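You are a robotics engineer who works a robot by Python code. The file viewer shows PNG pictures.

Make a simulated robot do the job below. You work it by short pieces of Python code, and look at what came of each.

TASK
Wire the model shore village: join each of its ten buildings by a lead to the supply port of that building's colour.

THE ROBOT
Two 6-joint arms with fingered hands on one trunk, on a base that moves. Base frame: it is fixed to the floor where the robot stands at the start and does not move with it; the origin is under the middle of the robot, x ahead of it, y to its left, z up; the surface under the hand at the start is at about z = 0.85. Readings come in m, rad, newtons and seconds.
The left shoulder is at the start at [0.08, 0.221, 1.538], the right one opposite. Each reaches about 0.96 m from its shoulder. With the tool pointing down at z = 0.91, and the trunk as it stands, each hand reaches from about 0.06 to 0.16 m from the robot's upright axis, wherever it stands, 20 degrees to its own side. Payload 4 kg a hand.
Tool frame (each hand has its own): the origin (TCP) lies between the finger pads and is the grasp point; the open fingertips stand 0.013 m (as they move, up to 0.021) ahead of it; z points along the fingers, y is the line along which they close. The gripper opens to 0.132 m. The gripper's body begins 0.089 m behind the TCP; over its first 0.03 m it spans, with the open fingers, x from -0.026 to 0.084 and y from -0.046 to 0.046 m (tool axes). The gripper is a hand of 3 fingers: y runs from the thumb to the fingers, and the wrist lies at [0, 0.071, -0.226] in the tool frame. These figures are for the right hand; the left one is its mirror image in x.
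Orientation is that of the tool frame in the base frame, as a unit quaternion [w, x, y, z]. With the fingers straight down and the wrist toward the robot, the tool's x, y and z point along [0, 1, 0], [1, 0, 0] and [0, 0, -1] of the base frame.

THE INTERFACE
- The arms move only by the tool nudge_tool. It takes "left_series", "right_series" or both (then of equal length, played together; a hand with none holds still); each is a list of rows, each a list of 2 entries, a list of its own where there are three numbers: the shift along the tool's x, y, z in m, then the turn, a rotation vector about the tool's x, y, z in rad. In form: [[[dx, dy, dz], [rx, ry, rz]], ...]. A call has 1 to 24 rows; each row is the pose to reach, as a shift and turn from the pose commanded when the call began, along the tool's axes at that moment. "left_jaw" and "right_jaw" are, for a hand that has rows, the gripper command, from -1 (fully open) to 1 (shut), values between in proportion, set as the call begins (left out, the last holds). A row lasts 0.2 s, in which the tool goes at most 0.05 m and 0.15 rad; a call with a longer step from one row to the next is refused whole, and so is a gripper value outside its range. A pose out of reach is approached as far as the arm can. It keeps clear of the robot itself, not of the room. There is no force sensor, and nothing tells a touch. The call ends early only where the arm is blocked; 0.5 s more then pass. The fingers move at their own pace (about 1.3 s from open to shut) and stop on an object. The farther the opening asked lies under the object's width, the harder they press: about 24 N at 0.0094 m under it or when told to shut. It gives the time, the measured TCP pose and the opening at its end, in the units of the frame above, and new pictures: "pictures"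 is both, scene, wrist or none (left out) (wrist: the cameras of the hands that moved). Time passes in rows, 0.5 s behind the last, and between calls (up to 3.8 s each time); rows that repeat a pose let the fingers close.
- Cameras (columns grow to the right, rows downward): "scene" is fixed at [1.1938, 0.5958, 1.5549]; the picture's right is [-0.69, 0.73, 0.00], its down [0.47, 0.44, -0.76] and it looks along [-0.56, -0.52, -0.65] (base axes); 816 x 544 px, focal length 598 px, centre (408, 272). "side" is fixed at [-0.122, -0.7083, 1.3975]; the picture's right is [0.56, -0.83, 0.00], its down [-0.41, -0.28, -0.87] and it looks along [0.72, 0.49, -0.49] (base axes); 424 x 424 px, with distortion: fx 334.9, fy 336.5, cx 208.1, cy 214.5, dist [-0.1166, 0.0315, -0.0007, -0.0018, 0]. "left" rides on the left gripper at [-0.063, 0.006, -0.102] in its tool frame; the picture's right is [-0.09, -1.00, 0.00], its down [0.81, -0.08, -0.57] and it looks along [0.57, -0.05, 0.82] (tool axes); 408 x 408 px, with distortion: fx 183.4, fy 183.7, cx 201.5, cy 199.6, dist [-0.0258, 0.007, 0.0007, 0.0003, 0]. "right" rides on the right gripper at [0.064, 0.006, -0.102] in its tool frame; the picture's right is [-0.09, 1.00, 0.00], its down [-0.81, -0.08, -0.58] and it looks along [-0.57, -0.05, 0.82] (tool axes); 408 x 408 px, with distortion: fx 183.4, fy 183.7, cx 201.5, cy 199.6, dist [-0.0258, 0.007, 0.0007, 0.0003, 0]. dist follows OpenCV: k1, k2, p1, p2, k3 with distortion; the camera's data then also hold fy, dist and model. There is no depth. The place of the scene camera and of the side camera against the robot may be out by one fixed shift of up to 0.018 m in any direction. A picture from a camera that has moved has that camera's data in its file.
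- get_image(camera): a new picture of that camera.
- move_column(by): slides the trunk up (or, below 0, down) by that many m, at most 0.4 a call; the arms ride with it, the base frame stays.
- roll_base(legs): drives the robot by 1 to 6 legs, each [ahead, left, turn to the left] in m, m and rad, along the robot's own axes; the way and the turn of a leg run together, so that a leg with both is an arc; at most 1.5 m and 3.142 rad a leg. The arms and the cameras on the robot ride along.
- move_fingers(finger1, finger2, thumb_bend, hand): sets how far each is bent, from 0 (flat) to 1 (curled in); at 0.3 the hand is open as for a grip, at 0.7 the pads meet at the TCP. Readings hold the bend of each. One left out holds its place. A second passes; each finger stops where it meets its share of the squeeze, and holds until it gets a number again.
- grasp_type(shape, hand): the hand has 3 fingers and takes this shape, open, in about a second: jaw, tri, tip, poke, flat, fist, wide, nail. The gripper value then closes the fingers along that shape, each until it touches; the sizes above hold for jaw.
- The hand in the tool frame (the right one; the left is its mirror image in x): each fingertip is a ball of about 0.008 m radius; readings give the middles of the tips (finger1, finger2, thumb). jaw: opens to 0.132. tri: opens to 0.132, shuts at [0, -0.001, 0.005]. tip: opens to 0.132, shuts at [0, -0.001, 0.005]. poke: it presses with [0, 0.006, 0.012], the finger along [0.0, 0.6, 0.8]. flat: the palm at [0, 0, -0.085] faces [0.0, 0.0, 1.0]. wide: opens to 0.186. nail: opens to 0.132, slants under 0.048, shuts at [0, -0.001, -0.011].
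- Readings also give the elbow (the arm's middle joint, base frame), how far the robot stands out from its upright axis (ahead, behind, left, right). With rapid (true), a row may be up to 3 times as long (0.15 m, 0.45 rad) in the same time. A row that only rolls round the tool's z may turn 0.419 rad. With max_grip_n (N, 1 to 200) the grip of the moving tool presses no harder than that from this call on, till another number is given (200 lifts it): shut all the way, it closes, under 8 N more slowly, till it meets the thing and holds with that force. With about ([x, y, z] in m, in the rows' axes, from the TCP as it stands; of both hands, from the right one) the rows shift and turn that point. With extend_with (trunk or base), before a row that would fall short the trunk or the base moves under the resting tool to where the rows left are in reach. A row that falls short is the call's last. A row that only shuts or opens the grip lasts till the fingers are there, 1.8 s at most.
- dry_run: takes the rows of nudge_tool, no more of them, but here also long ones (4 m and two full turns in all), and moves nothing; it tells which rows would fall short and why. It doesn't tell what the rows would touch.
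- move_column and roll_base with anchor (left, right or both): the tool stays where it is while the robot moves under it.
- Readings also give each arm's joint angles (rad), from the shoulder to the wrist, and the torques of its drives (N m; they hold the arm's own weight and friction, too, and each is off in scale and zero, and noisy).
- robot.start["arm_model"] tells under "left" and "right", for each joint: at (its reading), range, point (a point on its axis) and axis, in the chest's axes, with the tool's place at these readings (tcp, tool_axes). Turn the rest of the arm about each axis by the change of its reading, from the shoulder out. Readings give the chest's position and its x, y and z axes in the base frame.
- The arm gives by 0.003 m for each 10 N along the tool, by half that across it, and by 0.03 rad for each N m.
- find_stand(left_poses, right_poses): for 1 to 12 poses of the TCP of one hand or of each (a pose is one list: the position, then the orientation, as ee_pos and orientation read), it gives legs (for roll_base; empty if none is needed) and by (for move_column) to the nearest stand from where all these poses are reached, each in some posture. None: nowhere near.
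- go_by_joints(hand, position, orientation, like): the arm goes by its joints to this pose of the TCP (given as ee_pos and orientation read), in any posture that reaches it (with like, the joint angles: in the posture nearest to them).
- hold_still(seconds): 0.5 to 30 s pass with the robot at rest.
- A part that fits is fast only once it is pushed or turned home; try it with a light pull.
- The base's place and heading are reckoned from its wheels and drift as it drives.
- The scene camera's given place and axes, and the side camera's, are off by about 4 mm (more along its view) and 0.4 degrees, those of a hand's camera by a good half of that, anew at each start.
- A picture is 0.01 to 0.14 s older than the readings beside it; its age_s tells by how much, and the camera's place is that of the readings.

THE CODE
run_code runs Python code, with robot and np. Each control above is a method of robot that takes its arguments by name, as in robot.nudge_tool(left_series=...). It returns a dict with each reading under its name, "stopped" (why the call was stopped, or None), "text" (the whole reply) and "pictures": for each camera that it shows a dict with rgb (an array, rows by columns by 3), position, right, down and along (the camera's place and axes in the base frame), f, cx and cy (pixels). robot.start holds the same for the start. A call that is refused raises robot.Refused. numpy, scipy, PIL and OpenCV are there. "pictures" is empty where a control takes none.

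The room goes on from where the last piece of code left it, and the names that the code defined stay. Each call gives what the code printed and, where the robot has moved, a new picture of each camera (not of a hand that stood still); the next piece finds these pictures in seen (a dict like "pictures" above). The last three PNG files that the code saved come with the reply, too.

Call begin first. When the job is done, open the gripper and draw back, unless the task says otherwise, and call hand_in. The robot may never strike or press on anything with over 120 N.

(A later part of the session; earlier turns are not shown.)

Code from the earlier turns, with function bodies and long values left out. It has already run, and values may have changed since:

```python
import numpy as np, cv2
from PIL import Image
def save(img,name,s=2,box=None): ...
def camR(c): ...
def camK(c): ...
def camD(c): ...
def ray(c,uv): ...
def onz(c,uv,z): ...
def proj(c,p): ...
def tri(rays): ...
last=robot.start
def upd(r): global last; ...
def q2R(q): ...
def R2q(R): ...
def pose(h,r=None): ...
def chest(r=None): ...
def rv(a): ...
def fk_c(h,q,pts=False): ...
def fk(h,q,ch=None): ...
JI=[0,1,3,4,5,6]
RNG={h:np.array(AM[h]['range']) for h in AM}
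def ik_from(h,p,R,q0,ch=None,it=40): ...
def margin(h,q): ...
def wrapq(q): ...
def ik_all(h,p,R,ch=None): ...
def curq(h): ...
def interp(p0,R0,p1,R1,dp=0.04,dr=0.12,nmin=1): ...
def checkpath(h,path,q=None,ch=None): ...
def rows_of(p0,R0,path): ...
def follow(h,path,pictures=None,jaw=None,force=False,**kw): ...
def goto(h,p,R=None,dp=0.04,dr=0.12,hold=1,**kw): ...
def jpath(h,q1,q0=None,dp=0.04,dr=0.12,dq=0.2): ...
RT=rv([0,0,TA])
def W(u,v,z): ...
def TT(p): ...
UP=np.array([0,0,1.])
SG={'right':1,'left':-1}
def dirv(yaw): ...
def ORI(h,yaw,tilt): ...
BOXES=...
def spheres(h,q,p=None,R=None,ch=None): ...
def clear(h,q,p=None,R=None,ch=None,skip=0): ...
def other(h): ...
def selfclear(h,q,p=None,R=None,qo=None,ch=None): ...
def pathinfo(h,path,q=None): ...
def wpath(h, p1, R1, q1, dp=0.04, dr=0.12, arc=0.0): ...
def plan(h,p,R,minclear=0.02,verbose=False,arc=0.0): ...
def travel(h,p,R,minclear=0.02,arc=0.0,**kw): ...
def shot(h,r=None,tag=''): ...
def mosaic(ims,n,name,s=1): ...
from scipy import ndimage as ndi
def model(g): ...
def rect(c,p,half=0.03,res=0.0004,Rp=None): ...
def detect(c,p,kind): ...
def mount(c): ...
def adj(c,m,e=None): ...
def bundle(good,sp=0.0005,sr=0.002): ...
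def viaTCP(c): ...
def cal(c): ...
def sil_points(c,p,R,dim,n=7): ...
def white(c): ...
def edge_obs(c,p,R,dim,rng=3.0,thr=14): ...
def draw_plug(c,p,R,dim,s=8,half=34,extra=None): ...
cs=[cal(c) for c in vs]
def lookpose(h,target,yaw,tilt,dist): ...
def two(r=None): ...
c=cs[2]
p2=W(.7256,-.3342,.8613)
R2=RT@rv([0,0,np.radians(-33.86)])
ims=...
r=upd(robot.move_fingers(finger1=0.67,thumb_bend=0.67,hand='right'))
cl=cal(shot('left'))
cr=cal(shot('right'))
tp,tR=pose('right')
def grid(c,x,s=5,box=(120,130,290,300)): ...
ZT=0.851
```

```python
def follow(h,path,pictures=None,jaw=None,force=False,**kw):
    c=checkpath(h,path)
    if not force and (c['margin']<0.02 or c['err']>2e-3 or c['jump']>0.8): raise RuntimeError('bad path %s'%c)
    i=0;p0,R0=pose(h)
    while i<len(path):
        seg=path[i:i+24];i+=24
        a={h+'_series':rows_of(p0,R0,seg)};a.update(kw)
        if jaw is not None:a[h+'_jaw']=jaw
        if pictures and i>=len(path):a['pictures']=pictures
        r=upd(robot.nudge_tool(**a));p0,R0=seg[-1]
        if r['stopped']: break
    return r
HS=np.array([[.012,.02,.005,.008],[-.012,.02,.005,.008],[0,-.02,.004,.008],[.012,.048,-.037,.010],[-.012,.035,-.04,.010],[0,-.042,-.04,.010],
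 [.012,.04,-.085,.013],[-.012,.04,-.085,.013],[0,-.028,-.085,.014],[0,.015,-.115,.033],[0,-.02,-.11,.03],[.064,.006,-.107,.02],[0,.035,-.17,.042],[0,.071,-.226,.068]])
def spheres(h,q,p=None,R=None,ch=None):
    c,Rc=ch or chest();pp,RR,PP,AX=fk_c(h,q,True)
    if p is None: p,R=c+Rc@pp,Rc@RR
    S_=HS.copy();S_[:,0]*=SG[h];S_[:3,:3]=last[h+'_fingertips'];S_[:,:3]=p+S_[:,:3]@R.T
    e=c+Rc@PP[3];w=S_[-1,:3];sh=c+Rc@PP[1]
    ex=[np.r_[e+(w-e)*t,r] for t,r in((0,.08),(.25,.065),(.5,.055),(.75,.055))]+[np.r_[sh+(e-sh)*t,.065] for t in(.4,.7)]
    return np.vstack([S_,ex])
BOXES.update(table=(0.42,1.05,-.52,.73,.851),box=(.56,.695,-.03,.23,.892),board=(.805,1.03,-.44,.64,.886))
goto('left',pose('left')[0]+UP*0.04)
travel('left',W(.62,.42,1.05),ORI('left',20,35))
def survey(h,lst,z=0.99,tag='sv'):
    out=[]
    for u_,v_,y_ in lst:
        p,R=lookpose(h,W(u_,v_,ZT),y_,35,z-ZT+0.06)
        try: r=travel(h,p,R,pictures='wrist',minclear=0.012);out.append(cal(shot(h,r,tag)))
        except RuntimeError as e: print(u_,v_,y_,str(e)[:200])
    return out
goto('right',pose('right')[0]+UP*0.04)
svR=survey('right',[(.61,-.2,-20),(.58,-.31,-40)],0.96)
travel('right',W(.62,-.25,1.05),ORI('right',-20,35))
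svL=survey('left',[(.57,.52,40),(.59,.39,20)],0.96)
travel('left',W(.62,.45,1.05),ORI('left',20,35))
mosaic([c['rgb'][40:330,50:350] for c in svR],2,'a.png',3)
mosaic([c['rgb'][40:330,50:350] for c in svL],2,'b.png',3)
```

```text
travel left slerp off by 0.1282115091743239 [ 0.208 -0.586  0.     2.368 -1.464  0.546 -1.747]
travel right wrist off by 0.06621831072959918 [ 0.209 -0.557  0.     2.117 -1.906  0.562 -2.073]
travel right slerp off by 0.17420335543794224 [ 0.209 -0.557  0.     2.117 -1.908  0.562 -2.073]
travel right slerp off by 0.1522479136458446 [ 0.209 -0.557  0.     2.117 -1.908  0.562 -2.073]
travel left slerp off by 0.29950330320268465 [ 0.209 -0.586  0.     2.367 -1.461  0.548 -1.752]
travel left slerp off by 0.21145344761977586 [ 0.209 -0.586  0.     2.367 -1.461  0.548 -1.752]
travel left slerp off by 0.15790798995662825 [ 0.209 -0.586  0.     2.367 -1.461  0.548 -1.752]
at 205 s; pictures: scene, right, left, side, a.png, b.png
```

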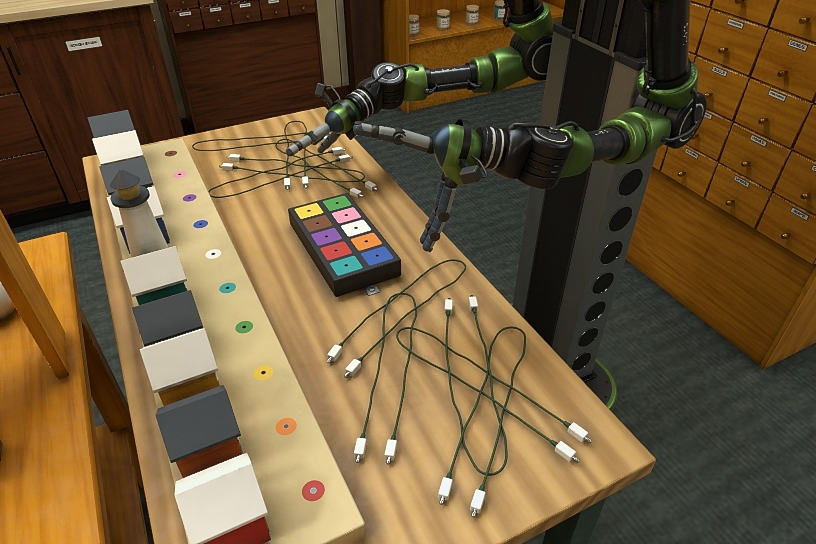

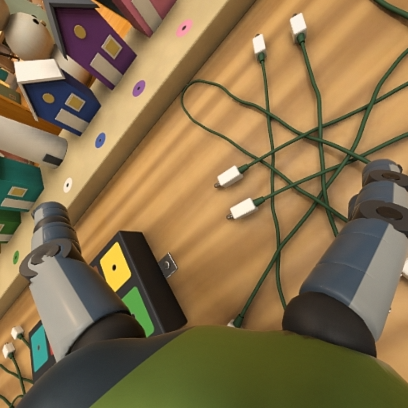

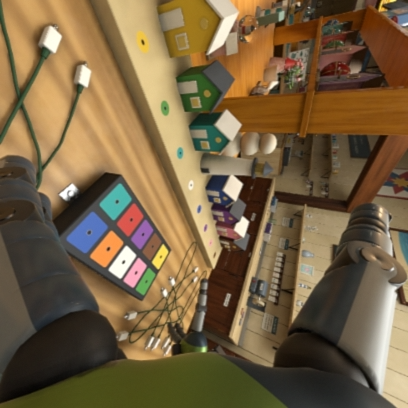

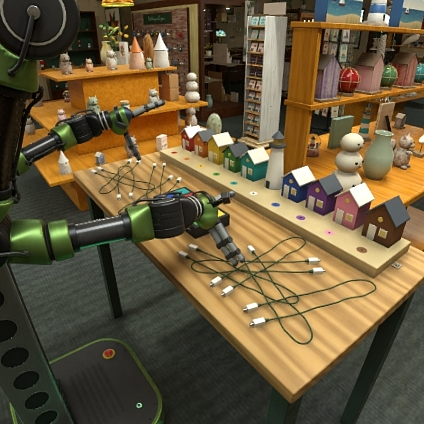

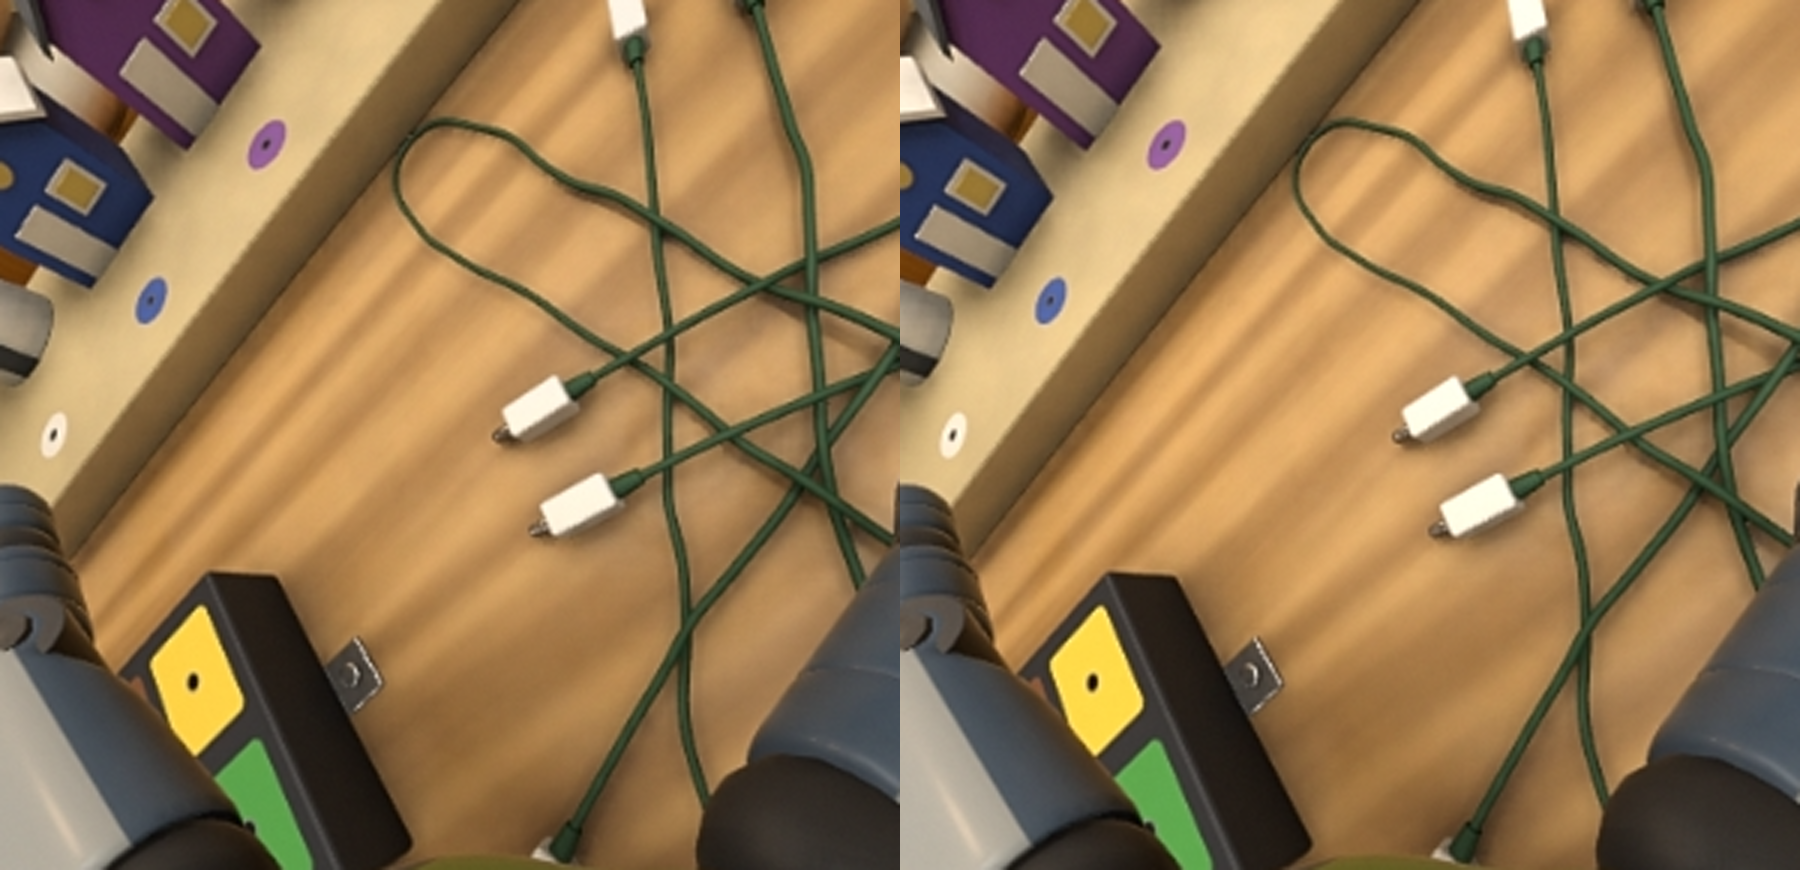

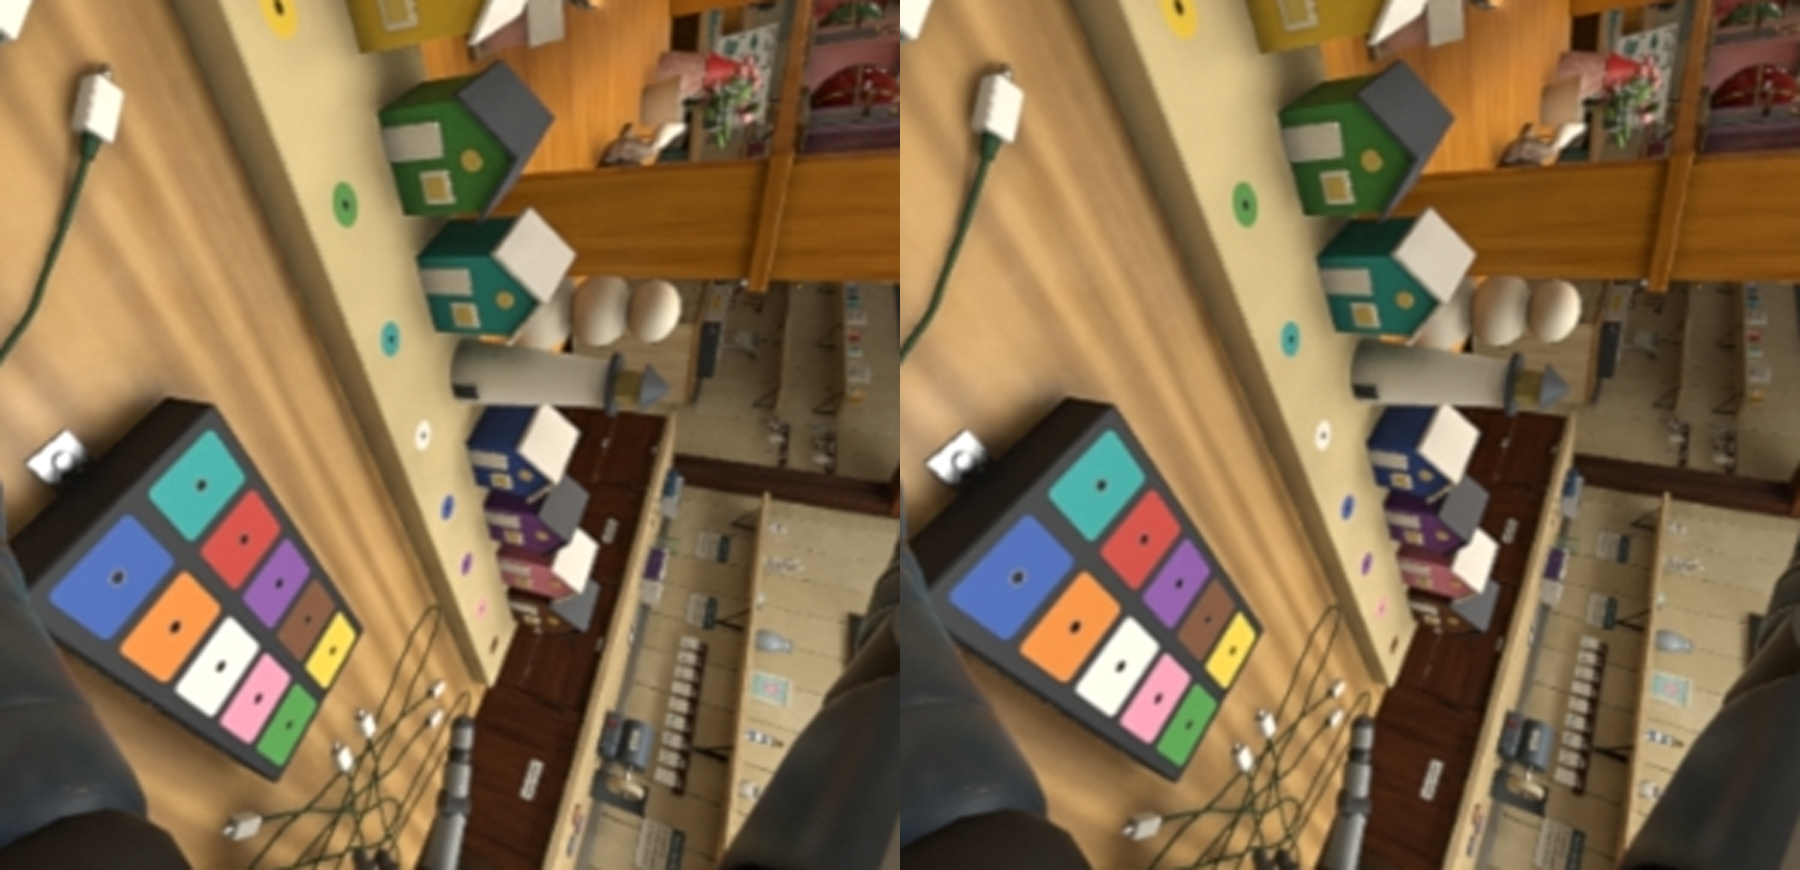

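```python
print(last['text'])
h='left';p0,R0=pose(h);pa=interp(p0,R0,W(.62,.45,1.05),ORI('left',20,35))
print(robot.dry_run(left_series=rows_of(p0,R0,pa))['text'])
```

```text
t: 204.6
left_ee_pos: [0.6802, 0.0722, 1.084]
left_orientation: [0.309, -0.334, 0.778, -0.433]
left_grip_width: 0.1859
left_shape: wide
left_bend: [0.02, 0.02, 0.1]
left_fingertips: [[-0.012, 0.1021, -0.0138], [0.0119, 0.1021, -0.0128], [0.0001, -0.1025, -0.014]]
left_joint angles: [0.209, -0.586, 0.0, 2.367, -1.461, 0.548, -1.752]
left_joint torques: [-1.38, -0.06, 0.83, 7.5, 0.46, 0.1, 0.18]
left_elbow: [0.1474, 0.2467, 1.0828]
left hand out of reach, approached as far as the arm can: row 1 (row 1: the arm would meet the robot's body; short by 0.015 m and 0.122 rad)
right_ee_pos: [0.5319, -0.3483, 0.9352]
right_orientation: [0.015, 0.75, -0.481, 0.453]
right_grip_width: 0.1856
right_shape: wide
right_bend: [0.02, 0.01, 0.2]
right_fingertips: [[0.011, 0.1015, -0.0129], [-0.0119, 0.1027, -0.0129], [-0.0001, -0.1034, -0.014]]
right_joint angles: [0.209, -0.557, 0.0, 2.117, -1.908, 0.562, -2.073]
right_joint torques: [1.68, 1.42, 2.58, 6.1, -0.01, 0.0, -0.16]
right_elbow: [0.0398, -0.1055, 1.0768]
left joints allow a turn about the tool's z of: [0.0, -0.349]
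trunk travel left (down, up): [-0.671, 0.169]
robot x, y, heading: [0.1789, 0.0419, -0.332]
stands out: [0.519, 0.29, 0.307, 0.348]
chest position: [0.1761, 0.0427, 1.4185]
chest axes: [[0.9454, -0.3259, -0.0003], [0.3259, 0.9454, 0.0], [0.0002, -0.0001, 1.0]]
left hand would fall short: row 1, 2, 3, 4, 5, 6, 7, 8, 9, 10 (row 1: the arm would meet the robot's body; short by 0.016 m and 0.122 rad; another posture of the arm reaches the last pose; with extend_with the robot looks for a place from which the rows are in reach)
left fingertips at the last pose, as now bent (base frame): [[0.737, 0.319, 1.067], [0.717, 0.318, 1.053], [0.728, 0.114, 1.061]]
at 205 s; pictures: scene, side
```

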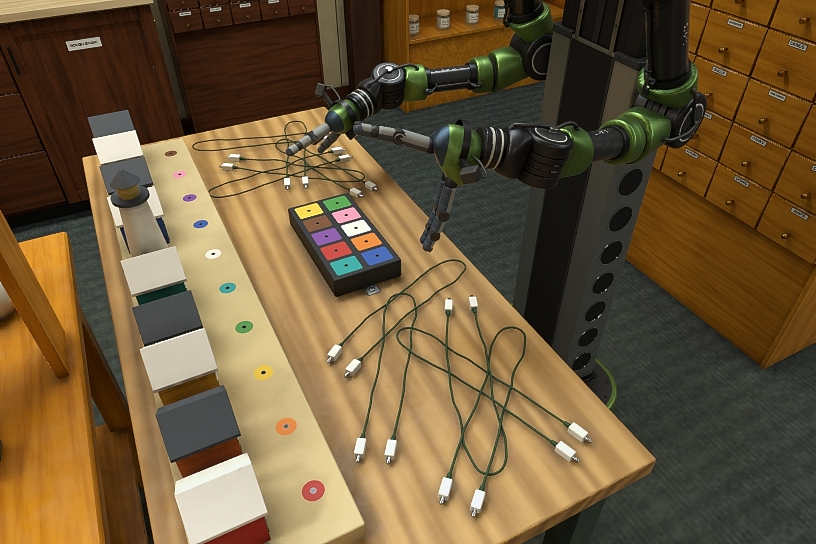

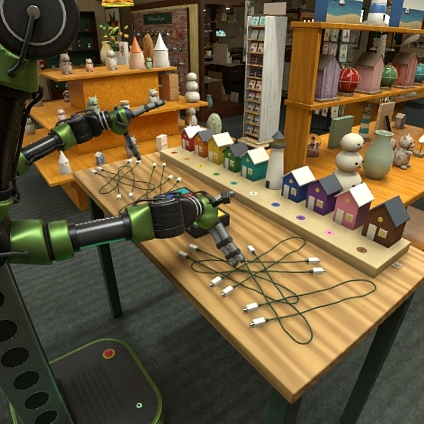

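```python
def margin(h,q):
    m=float(np.min(np.minimum(q[JI]-RNG[h][JI,0],RNG[h][JI,1]-q[JI])))
    L=0.377*np.cos(q[1]-1.466)
    if L<0: m=min(m,(L*np.sin(q[0])+0.037)*10)
    return m
class Short(Exception): pass
def upd(r):
    global last
    last=r
    if r.get('stopped'): print('STOPPED:',r['stopped'])
    for l in r['text'].split('\n'):
        if 'out of reach' in l: raise Short(l)
    return r
def dry(h,pa):
    st=int(np.ceil(len(pa)/24));sub=pa[::-1][::st][::-1]
    t=robot.dry_run(**{h+'_series':rows_of(*pose(h),sub)})['text']
    return 'fall short' not in t,t
def plan(h,p,R,minclear=0.02,verbose=False,arc=0.0,qpref=None):
    p=np.array(p,float);c=[('slerp',interp(*pose(h),p,R))]
    for q1 in ik_all(h,p,R):
        if margin(h,q1)>0.05:
            pa=wpath(h,p,R,q1,arc=arc)
            if pa: c.append(('wrist',pa))
            pa=jpath(h,q1);pa[-1]=(p,R);c.append(('joint',pa))
    good=[];inf=[];m0=margin(h,curq(h));c0=clear(h,curq(h),*pose(h))[0]
    for n,pa in c:
        i=pathinfo(h,pa);inf.append((n,len(pa),i))
        if verbose: print(n,len(pa),i)
        if i['margin']>min(0.03,m0-.01) and i['err']<2e-3 and i['jump']<0.45 and i['clear'][0]>min(minclear,c0-.001) and i['self']>0.01:
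            good.append((len(pa)+(0 if n=='slerp' else 3)+(6 if n=='joint' else 0)+(30 if margin(h,i['q'])<0.2 else 0)+(0 if qpref is None or np.abs(i['q']-qpref).max()<1.2 else 100),n,pa,i))
    for g in sorted(good,key=lambda a:a[0]):
        ok,t=dry(h,g[2])
        if ok: return g
        inf.append(t)
    raise RuntimeError('no path: '+str(inf))
def travel(h,p,R,minclear=0.02,arc=0.0,qpref=None,**kw):
    _,n,pa,i=plan(h,p,R,minclear,arc=arc,qpref=qpref)
    r=follow(h,pa+[pa[-1]],force=True,**kw)
    e=np.linalg.norm(pose(h)[0]-p)
    if e>0.006 or r['stopped']: raise Short(str(('travel',h,n,'off by',e,curq(h))))
    return r
for h in SG:
    goto(h,pose(h)[0]+W(.07,0,.03 if h=='left' else .08),force=True)
travel('left',W(.68,.45,1.06),ORI('left',20,35))
travel('right',W(.68,-.22,1.06),ORI('right',-20,35))
svR=survey('right',[(.62,-.2,-50),(.59,-.31,-70)],0.97)
travel('right',W(.68,-.22,1.06),ORI('right',-20,35))
svL=survey('left',[(.58,.52,70),(.61,.39,50)],0.97)
travel('left',W(.68,.45,1.06),ORI('left',20,35))
mosaic([c['rgb'][40:330,50:350] for c in svR],2,'a.png',3)
mosaic([c['rgb'][40:330,50:350] for c in svL],2,'b.png',3)
```

```text
0.62 -0.2 -50 no path: [('slerp', 5, {'margin': -0.057, 'jump': 0.158, 'err': 0.0, 'q': array([ 0.1403, -0.3305,  0.    ,  2.1288, -2.9197,  0.933 , -1.1073]), 'clear': (0.0536, 'table', 1), 'self': 0.307}), ('wris
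0.59 -0.31 -70 no path: [('slerp', 8, {'margin': -0.151, 'jump': 0.114, 'err': 0.0, 'q': array([ 0.3921, -0.2996,  0.    ,  2.1052, -3.0134,  0.9235, -0.9894]), 'clear': (0.0536, 'table', 1), 'self': 0.297}), ('wris
0.58 0.52 70 no path: [('slerp', 8, {'margin': -0.11, 'jump': 0.113, 'err': 0.0, 'q': array([ 0.4164, -0.3037,  0.    ,  2.1084, -2.9722,  0.9289, -1.0414]), 'clear': (0.0534, 'table', 1), 'self': 0.282}), ('wrist
0.61 0.39 50 no path: [('slerp', 5, {'margin': -0.091, 'jump': 0.183, 'err': 0.0, 'q': array([ 0.0845, -0.3497,  0.    ,  2.143 , -2.9537,  0.9209, -1.0644]), 'clear': (0.0534, 'table', 1), 'self': 0.295}), ('wris
Traceback (most recent call last):
  File "code21", line 51, in <module>
    mosaic([c['rgb'][40:330,50:350] for c in svR],2,'a.png',3)
    ~~~~~~^^^^^^^^^^^^^^^^^^^^^^^^^^^^^^^^^^^^^^^^^^^^^^^^^^^^
  File "code9", line 20, in mosaic
    Image.fromarray(np.vstack([np.hstack(ims[i:i+n]) for i in range(0,len(ims),n)])).save(name)
                    ~~~~~~~~~^^^^^^^^^^^^^^^^^^^^^^^^^^^^^^^^^^^^^^^^^^^^^^^^^^^^^^
ValueError: need at least one array to concatenate
at 212 s; pictures: scene, right, left, side
```

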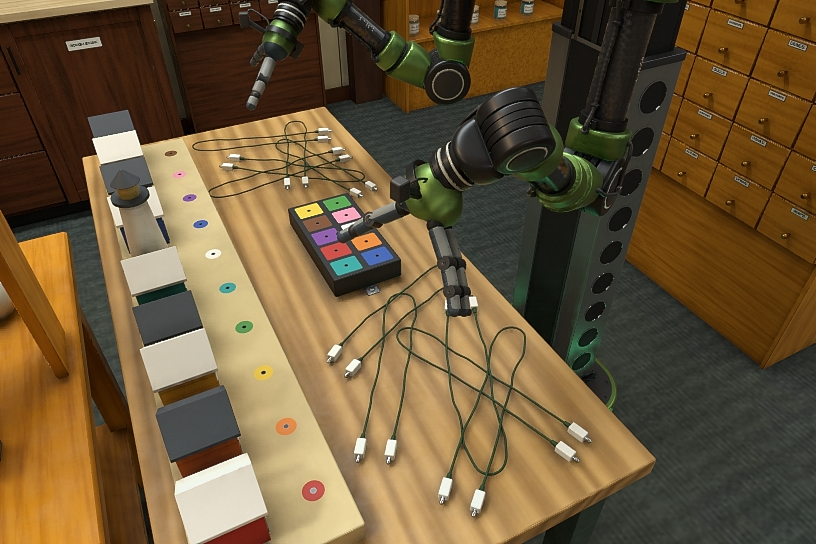

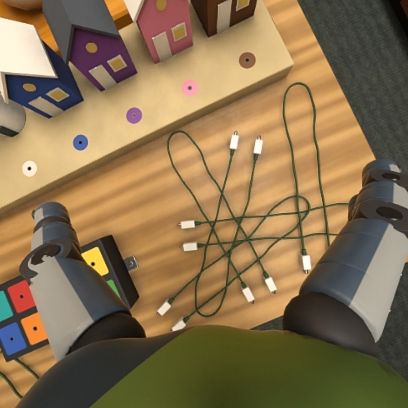

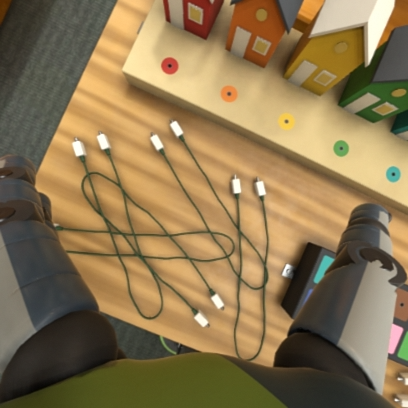

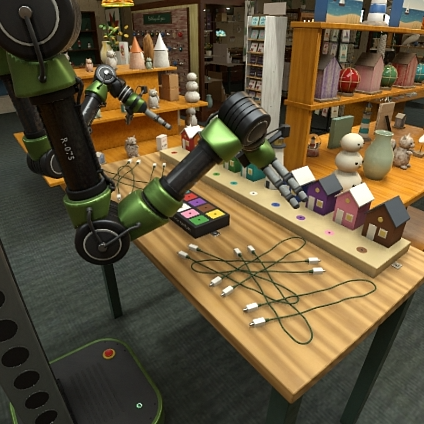

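```python
def gbj(h,p,R,q):
    r=upd(robot.go_by_joints(hand=h,position=[float(x) for x in p],orientation=R2q(R),like=[float(x) for x in q]));return r
for h,s in(('right',-1),('left',1)):
    p=W(.68,.1+s*.33,1.13);R=ORI(h,20*s,45);goto(h,p,R,force=True)
    q=[q for q in ik_all(h,p,R) if q[5]<0][0]
    gbj(h,p,R,q);print(h,curq(h),q,last['t'],last['chest position'])
svR=survey('right',[(.62,-.2,-40),(.59,-.31,-50)],0.97)
travel('right',W(.68,-.22,1.06),ORI('right',-20,35))
svL=survey('left',[(.58,.52,50),(.61,.39,40)],0.97)
travel('left',W(.68,.45,1.06),ORI('left',20,35))
mosaic([c['rgb'][40:330,50:350] for c in svR],2,'a.png',3)
mosaic([c['rgb'][40:330,50:350] for c in svL],2,'b.png',3)
```

```text
Traceback (most recent call last):
  File "code22", line 7, in <module>
    gbj(h,p,R,q);print(h,curq(h),q,last['t'],last['chest position'])
    ~~~^^^^^^^^^
  File "code22", line 3, in gbj
    r=upd(robot.go_by_joints(hand=h,position=[float(x) for x in p],orientation=R2q(R),like=[float(x) for x in q]));return r
          ~~~~~~~~~~~~~~~~~~^^^^^^^^^^^^^^^^^^^^^^^^^^^^^^^^^^^^^^^^^^^^^^^^^^^^^^^^^^^^^^^^^^^^^^^^^^^^^^^^^^^^^
Refused: it found no way there; nothing moved
at 214 s; pictures: scene, right, side
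```

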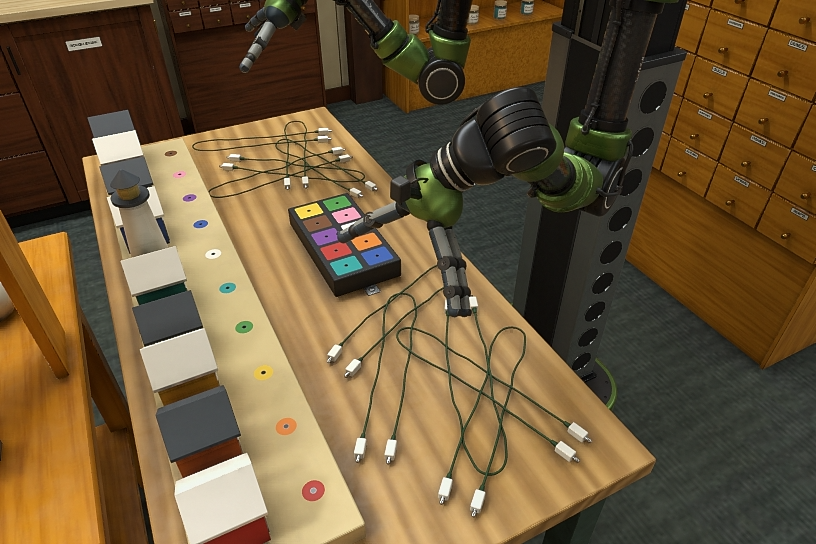

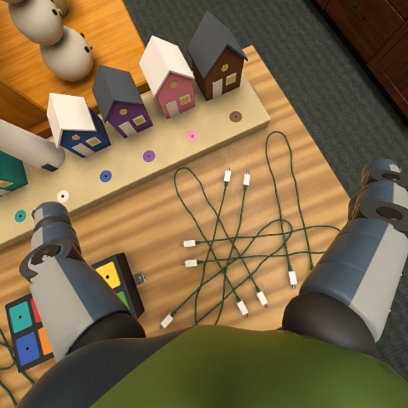

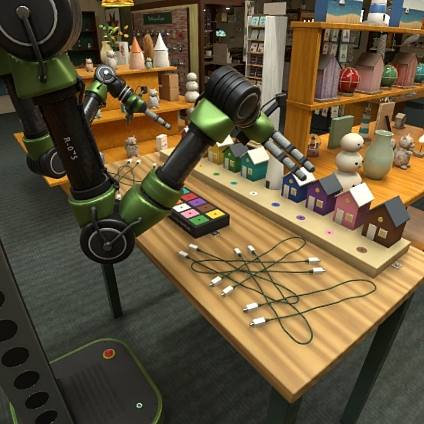

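```python
h='right';print(curq(h));p=W(.68,-.23,1.13);R=ORI(h,-20,45)
for q1 in ik_all(h,p,R):
    print(q1)
    pa=wpath(h,p,R,q1)
    if pa: print('w',len(pa),pathinfo(h,pa),dry(h,pa))
    pa=jpath(h,q1);print('j',len(pa),pathinfo(h,pa),dry(h,pa))
```

```text
[ 0.428  0.045  0.     2.428 -2.388  1.686 -1.524]
[ 0.4189  0.0529  0.      2.4082 -2.3971  1.6781 -1.531 ]
w 4 {'margin': 0.156, 'jump': 0.019, 'err': 0.0, 'q': array([ 0.4189,  0.0529,  0.    ,  2.4082, -2.3971,  1.6781, -1.531 ]), 'clear': (0.1596, 'table', 14), 'self': 0.331} (True, 'every row is in reach\nright fingertips at the last pose, as now bent (base frame): [[0.498, -0.523, 1.147], [0.484, -0.513, 1.13], [0.621, -0.359, 1.139]]')
j 2 {'margin': 0.148, 'jump': 0.01, 'err': 0.0, 'q': array([ 0.4189,  0.0528,  0.    ,  2.4082, -2.3971,  1.678 , -1.5311]), 'clear': (0.1596, 'table', 14), 'self': 0.331} (True, 'every row is in reach\nright fingertips at the last pose, as now bent (base frame): [[0.498, -0.523, 1.147], [0.484, -0.513, 1.13], [0.621, -0.359, 1.139]]')
[ 0.419   0.0524  0.      2.4089  0.7447 -1.6784  1.6107]
w 65 {'margin': np.float64(-0.032), 'jump': 0.061, 'err': 0.0, 'q': array([ 0.419 ,  0.0524,  0.    ,  2.4089,  0.7447, -1.6784,  1.6107]), 'clear': (0.1276, 'table', 13), 'self': 0.282} (False, 'right hand would fall short: row 10, 11, 12, 13, 14, 15, 16, 17, 18 (row 10: joint 4 at its end (1 is at the shoulder); short by 0.002 m and 2.496 rad; another posture of the arm reaches the last pose; with extend_with the robot looks for a place from which the rows are in reach)\nright fingertips at the last pose, as now bent (base frame): [[0.498, -0.523, 1.147], [0.484, -0.513, 1.13], [0.621, -0.359, 1.139]]')
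j 60 {'margin': 0.138, 'jump': 0.089, 'err': 0.0, 'q': array([ 0.419 ,  0.0524,  0.    ,  2.4089,  0.7447, -1.6783,  1.6106]), 'clear': (0.1597, 'table', 14), 'self': 0.33} (False, 'right hand would fall short: row 11, 12, 13, 14, 15, 16, 17, 18, 19, 20 (row 11: joint 5 at its end (1 is at the shoulder); short by 0.024 m and 3.037 rad; another posture of the arm reaches the last pose; with extend_with the robot looks for a place from which the rows are in reach)\nright fingertips at the last pose, as now bent (base frame): [[0.498, -0.523, 1.147], [0.484, -0.513, 1.13], [0.621, -0.359, 1.139]]')
at 214 s; pictures: scene, side
```

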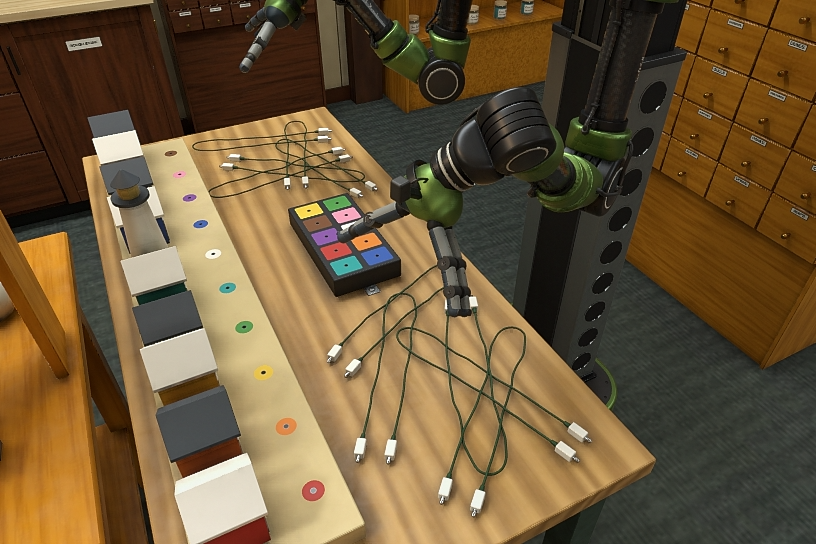

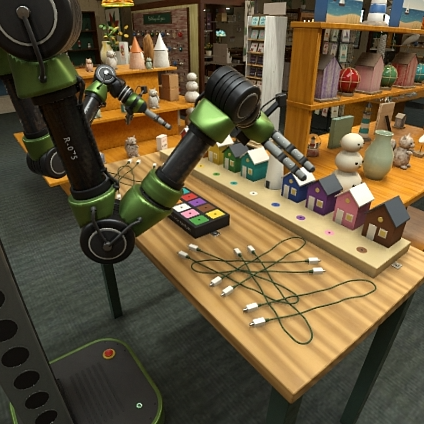

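```python
def jmove(h,q1,minclear=0.03):
    pa=jpath(h,q1);i=pathinfo(h,pa)
    assert i['clear'][0]>minclear and i['self']>0.02,i
    return follow(h,pa+[pa[-1]],force=True)
def unflip(h):
    q=curq(h);s=np.sign(q[5])
    qa=np.array([0.3,0.0,0,2.25,np.sign(q[4])*1.2,0.4*s,np.clip(q[6],-1.5,1.5)]);jmove(h,qa)
    qb=curq(h);qb[5]=-0.4*s;gbj(h,*fk(h,qb),qb);print(h,curq(h))
for h,s in(('right',-1),('left',1)):
    unflip(h)
    p=W(.68,.1+s*.33,1.10);R=ORI(h,20*s,45);q=[q for q in ik_all(h,p,R) if q[5]<0][0];jmove(h,q);print(curq(h))
svR=survey('right',[(.62,-.2,-40),(.59,-.31,-50)],0.97)
travel('right',W(.68,-.22,1.06),ORI('right',-20,35))
svL=survey('left',[(.58,.52,50),(.61,.39,40)],0.97)
travel('left',W(.68,.45,1.06),ORI('left',20,35))
mosaic([c['rgb'][40:330,50:350] for c in svR],2,'a.png',3)
mosaic([c['rgb'][40:330,50:350] for c in svL],2,'b.png',3)
```

```text
right [ 0.321 -0.024  0.     2.29  -1.18  -0.391 -1.503]
[ 0.428 -0.021  0.     2.388  0.742 -1.614  1.541]
left [ 0.312 -0.024  0.     2.3   -1.183 -0.403 -1.517]
[ 0.405 -0.012  0.     2.375  0.744 -1.6    1.539]
0.59 -0.31 -50 no path: [('slerp', 3, {'margin': np.float64(-0.027), 'jump': 0.116, 'err': 0.0, 'q': array([ 0.5745, -0.2999,  0.    ,  2.1084,  0.5646, -1.1079,  1.5806]), 'clear': (0.0518, 'table', 1), 'self': 0.2
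0.58 0.52 50 no path: [('slerp', 6, {'margin': np.float64(-0.037), 'jump': 0.084, 'err': 0.0, 'q': array([ 0.602 , -0.2966,  0.    ,  2.1058,  0.5937, -1.133 ,  1.5392]), 'clear': (0.0534, 'table', 1), 'self': 0.2
at 252 s; pictures: scene, right, side, a.png, b.png
```

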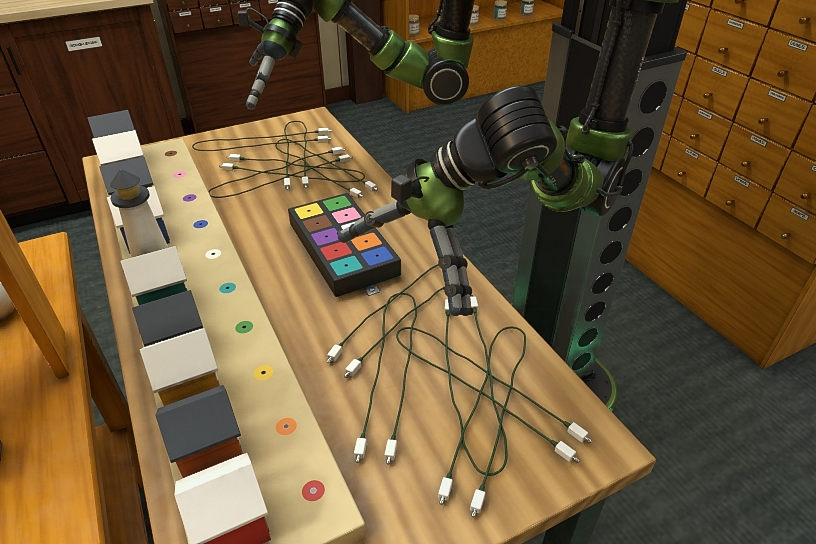

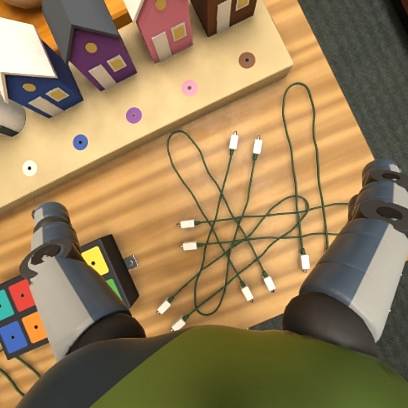

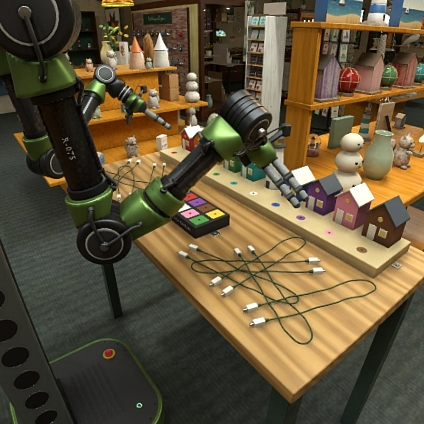

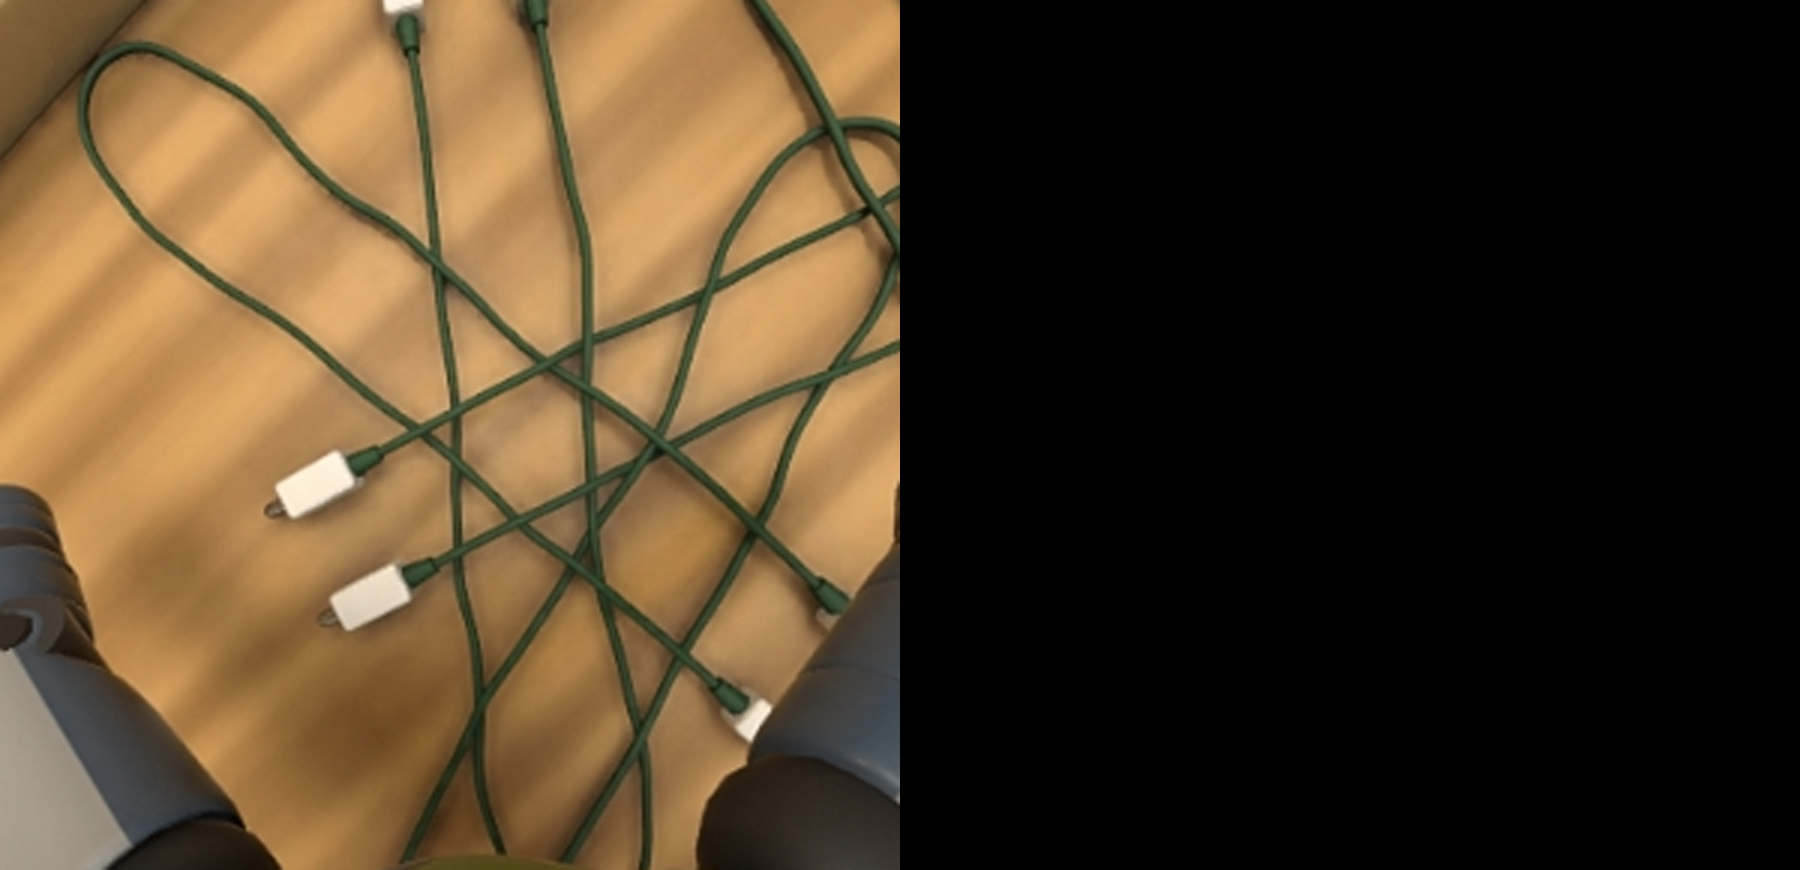

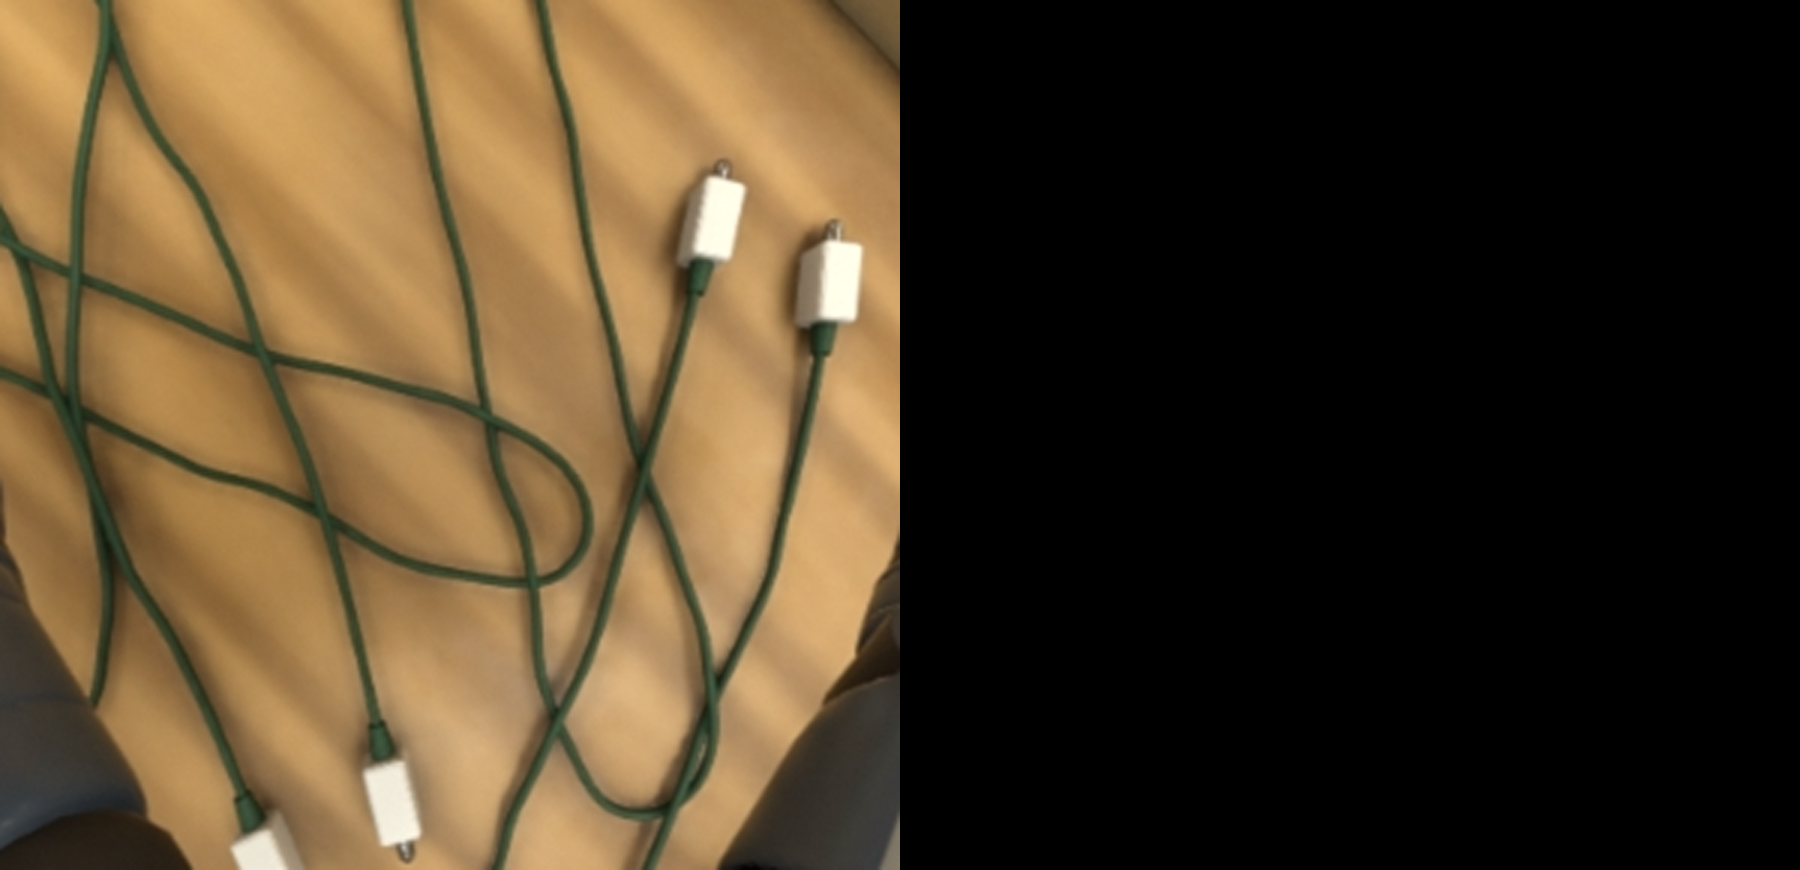

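```python
DIM=np.array([.024,.012,.010]);PINL=0.010;ZP=ZT+0.005
def plugR(yaw): return RT@rv([0,0,np.radians(yaw)])
def find_plugs(c,z=ZT+0.010):
    im=c['rgb'].astype(float);mn=im.min(2);mx=im.max(2)
    m=(mn>150)&((mx-mn)/mx<0.23);L,n=ndi.label(m);out=[]
    for i in range(1,n+1):
        ys,xs=np.nonzero(L==i)
        if not 25<len(xs)<1500: continue
        if ray(c,(xs.mean(),ys.mean()))[1][2]>-0.4: continue
        X=np.array([TT(onz(c,(x,y),z)) for x,y in zip(xs,ys)])[:,:2];mu=X.mean(0)
        if not(.42<mu[0]<.81) or (.555<mu[0]<.70 and -.035<mu[1]<.235): continue
        w,V=np.linalg.eigh(np.cov(X.T));ln=np.sqrt(12*w)
        if not(.018<ln[1]<.036 and .008<ln[0]<.02): continue
        d=V[:,1];sc_=[]
        for s in(1,-1):
            uv=proj(c,np.array([W(*(mu+s*d*t),z-0.005) for t in(.016,.018,.020,.024)]))
            col=np.array([ndi.map_coordinates(im[...,k],[uv[:,1],uv[:,0]],order=1) for k in range(3)]).mean(1);sc_.append((col[1]-col[0])/col.sum())
        if sc_[0]>sc_[1]: d=-d
        out.append((mu[0],mu[1],np.degrees(np.arctan2(d[1],d[0]))))
    return out
def ortho(cs,u0=.40,u1=.92,v0=-.54,v1=.74,res=0.001,z=ZT+.003):
    U,V=np.meshgrid(np.arange(u1,u0,-res),np.arange(v1,v0,-res),indexing='ij');X=np.stack([U.ravel(),V.ravel(),np.full(U.size,z)],1)@RT.T
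    out=[]
    for c in cs:
        uv=proj(c,X).astype(np.float32);uv[((X-c['position'])@c['along'])<0.02]=-10
        out.append(cv2.remap(c['rgb'],uv[:,0].reshape(U.shape),uv[:,1].reshape(U.shape),cv2.INTER_CUBIC))
    return out
PL=[]
travel('right',W(.62,-.24,1.05),ORI('right',-20,35));travel('left',W(.62,.45,1.05),ORI('left',20,35))
cR=cal(shot('right'));cL=cal(shot('left'))
for c in(cR,cL):
    f=find_plugs(c);PL+=f;print(np.array(sorted(f,key=lambda a:a[1])))
a,b=ortho([cL,cR]);a[:,640:]=b[:,640:];Image.fromarray(a).save('a.png')
PA=np.radians(28)
def GR(h,alpha=45):
    s=SG[h];a=np.radians(alpha);n=np.array([s*np.sin(PA),np.cos(PA),0.04]);n/=np.linalg.norm(n)
    e=np.array([s*np.cos(PA),-np.sin(PA),0]);z=s*np.cross(e,n)
    x=np.cos(a)*z+np.sin(a)*e;m=-np.sin(a)*z+np.cos(a)*e
    return np.stack([x,np.cross(m,x),m],1)
PC={h:np.array([SG[h]*.006,-0.0003,.0045]) for h in SG}
def pickpose(h,u,v,yaw,dz=0,alpha=45):
    R=plugR(yaw)@GR(h,alpha).T;return W(u,v,ZT+.0078+dz)-R@PC[h],R
def insR(yaw):
    d=dirv(yaw);return np.stack([-UP,np.cross(d,-UP),d],1)
def inspose(h,s,yaw,dz=0,alpha=45):
    R=insR(yaw)@GR(h,alpha).T;return s+UP*(.012+dz)-R@PC[h],R
def solA(h,p,R,ch=None):
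    so=[q for q in ik_all(h,p,R,ch) if q[5]<0];return so[0] if so else None
for u_,v_,y_ in sorted(PL,key=lambda a:a[1]):
    s='%.3f %.3f %5.0f'%(u_,v_,y_)
    for h in SG:
        p,R=pickpose(h,u_,v_,y_);q=solA(h,p,R)
        s+=' | %s '%h[0]+('--' if q is None else '%.2f %s %s'%(margin(h,q),q[JI].round(1),clear(h,q,p,R,skip=6)))
    print(s)
```

```text
[[   0.4911   -0.369   158.3254]
 [   0.7262   -0.3357  -31.2862]
 [   0.5068   -0.3285  162.6064]
 [   0.7514   -0.3013  -35.8767]
 [   0.4972   -0.2564  179.4426]
 [   0.4961   -0.2133 -177.1788]
 [   0.6518   -0.1656   74.3425]
 [   0.6136   -0.1534   73.291 ]
 [   0.4897   -0.0746  107.8566]
 [   0.5302   -0.0636  112.3638]]
[[   0.6242    0.2471    0.4042]
 [   0.5272    0.3386 -121.6065]
 [   0.7399    0.3505   40.4841]
 [   0.4859    0.3515 -112.2314]
 [   0.7257    0.3917   33.6579]
 [   0.7719    0.5278   56.9241]
 [   0.736     0.5489   53.8293]
 [   0.6986    0.6317   44.9224]
 [   0.4929    0.6404  106.9986]
 [   0.5273    0.6565  109.8492]
 [   0.6709    0.6644   44.6261]]
0.491 -0.369   158 | r -0.20 [ 0.5  0.5  0.9 -0.9 -2.2 -1.8] (0.0342, 'table', 7) | l --
0.726 -0.336   -31 | r 0.92 [ 0.5 -0.1  1.6  1.  -0.6  1.3] (0.0342, 'table', 7) | l --
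0.507 -0.329   163 | r -0.24 [ 0.4  0.4  1.  -0.9 -2.2 -1.8] (0.0342, 'table', 7) | l --
0.751 -0.301   -36 | r 0.95 [ 0.3 -0.1  1.6  0.7 -0.4  1.6] (0.0342, 'table', 7) | l --
0.497 -0.256   179 | r -0.25 [ 0.2  0.2  1.2 -1.  -2.3 -1.9] (0.0342, 'table', 7) | l --
0.496 -0.213  -177 | r -0.30 [ 0.1  0.2  1.3 -1.  -2.3 -1.9] (0.0342, 'table', 7) | l --
0.652 -0.166    74 | r -0.30 [ 0.5  0.3  1.2  1.  -2.3  0.3] (0.0342, 'table', 7) | l --
0.614 -0.153    73 | r -0.33 [ 0.6  0.2  1.3  1.  -2.3  0.4] (0.0342, 'table', 7) | l --
0.490 -0.075   108 | r -0.63 [ 0.3  0.   1.5  0.7 -2.6 -0. ] (0.0342, 'table', 7) | l --
0.530 -0.064   112 | r -0.61 [ 0.2  0.1  1.4  0.7 -2.6 -0. ] (0.0342, 'table', 7) | l --
0.624 0.247     0 | r 0.02 [-1.  -0.   1.6 -0.8 -0.5 -3. ] (0.0105, 'box', 6) | l 0.54 [-0.1 -0.5  1.9  1.  -0.5  1.3] (0.0207, 'box', 8)
0.527 0.339  -122 | r -- | l -0.68 [ 0.3  0.3  1.2  0.2 -2.7 -0.6] (0.0342, 'table', 7)
0.740 0.350    40 | r 1.03 [-0.7  0.4  1.1  1.2 -0.7  1.1] (0.0325, 'box', 7) | l -0.09 [-0.2 -0.1  1.7 -0.7 -0.4  3.1] (0.0342, 'table', 7)
0.486 0.352  -112 | r -- | l -0.72 [ 0.5  0.1  1.4  0.3 -2.7 -0.5] (0.0342, 'table', 7)
0.726 0.392    34 | r 0.97 [-0.8  0.4  1.   1.1 -0.4  1.2] (0.0342, 'table', 7) | l 0.37 [ 0.  -0.2  1.7  0.1 -0.3  2.3] (0.0342, 'table', 7)
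0.772 0.528    57 | r -- | l 0.02 [ 0.2  0.1  1.5 -0.5 -0.4  3. ] (0.0342, 'table', 7)
0.736 0.549    54 | r -- | l 0.46 [ 0.3 -0.   1.6 -0.1 -0.3  2.5] (0.0342, 'table', 7)
0.699 0.632    45 | r -- | l 0.99 [ 0.6 -0.   1.6  0.9 -0.5  1.4] (0.0342, 'table', 7)
0.493 0.640   107 | r -- | l 0.21 [ 0.4 -0.2  1.8 -1.1 -0.9 -2.6] (0.0342, 'table', 7)
0.527 0.657   110 | r -- | l 0.44 [ 0.4 -0.1  1.6 -1.1 -0.9 -2.6] (0.0342, 'table', 7)
0.671 0.664    45 | r -- | l 0.99 [ 0.7 -0.   1.6  1.  -0.6  1.3] (0.0342, 'table', 7)
at 254 s; pictures: scene, right, left, side, a.png
```

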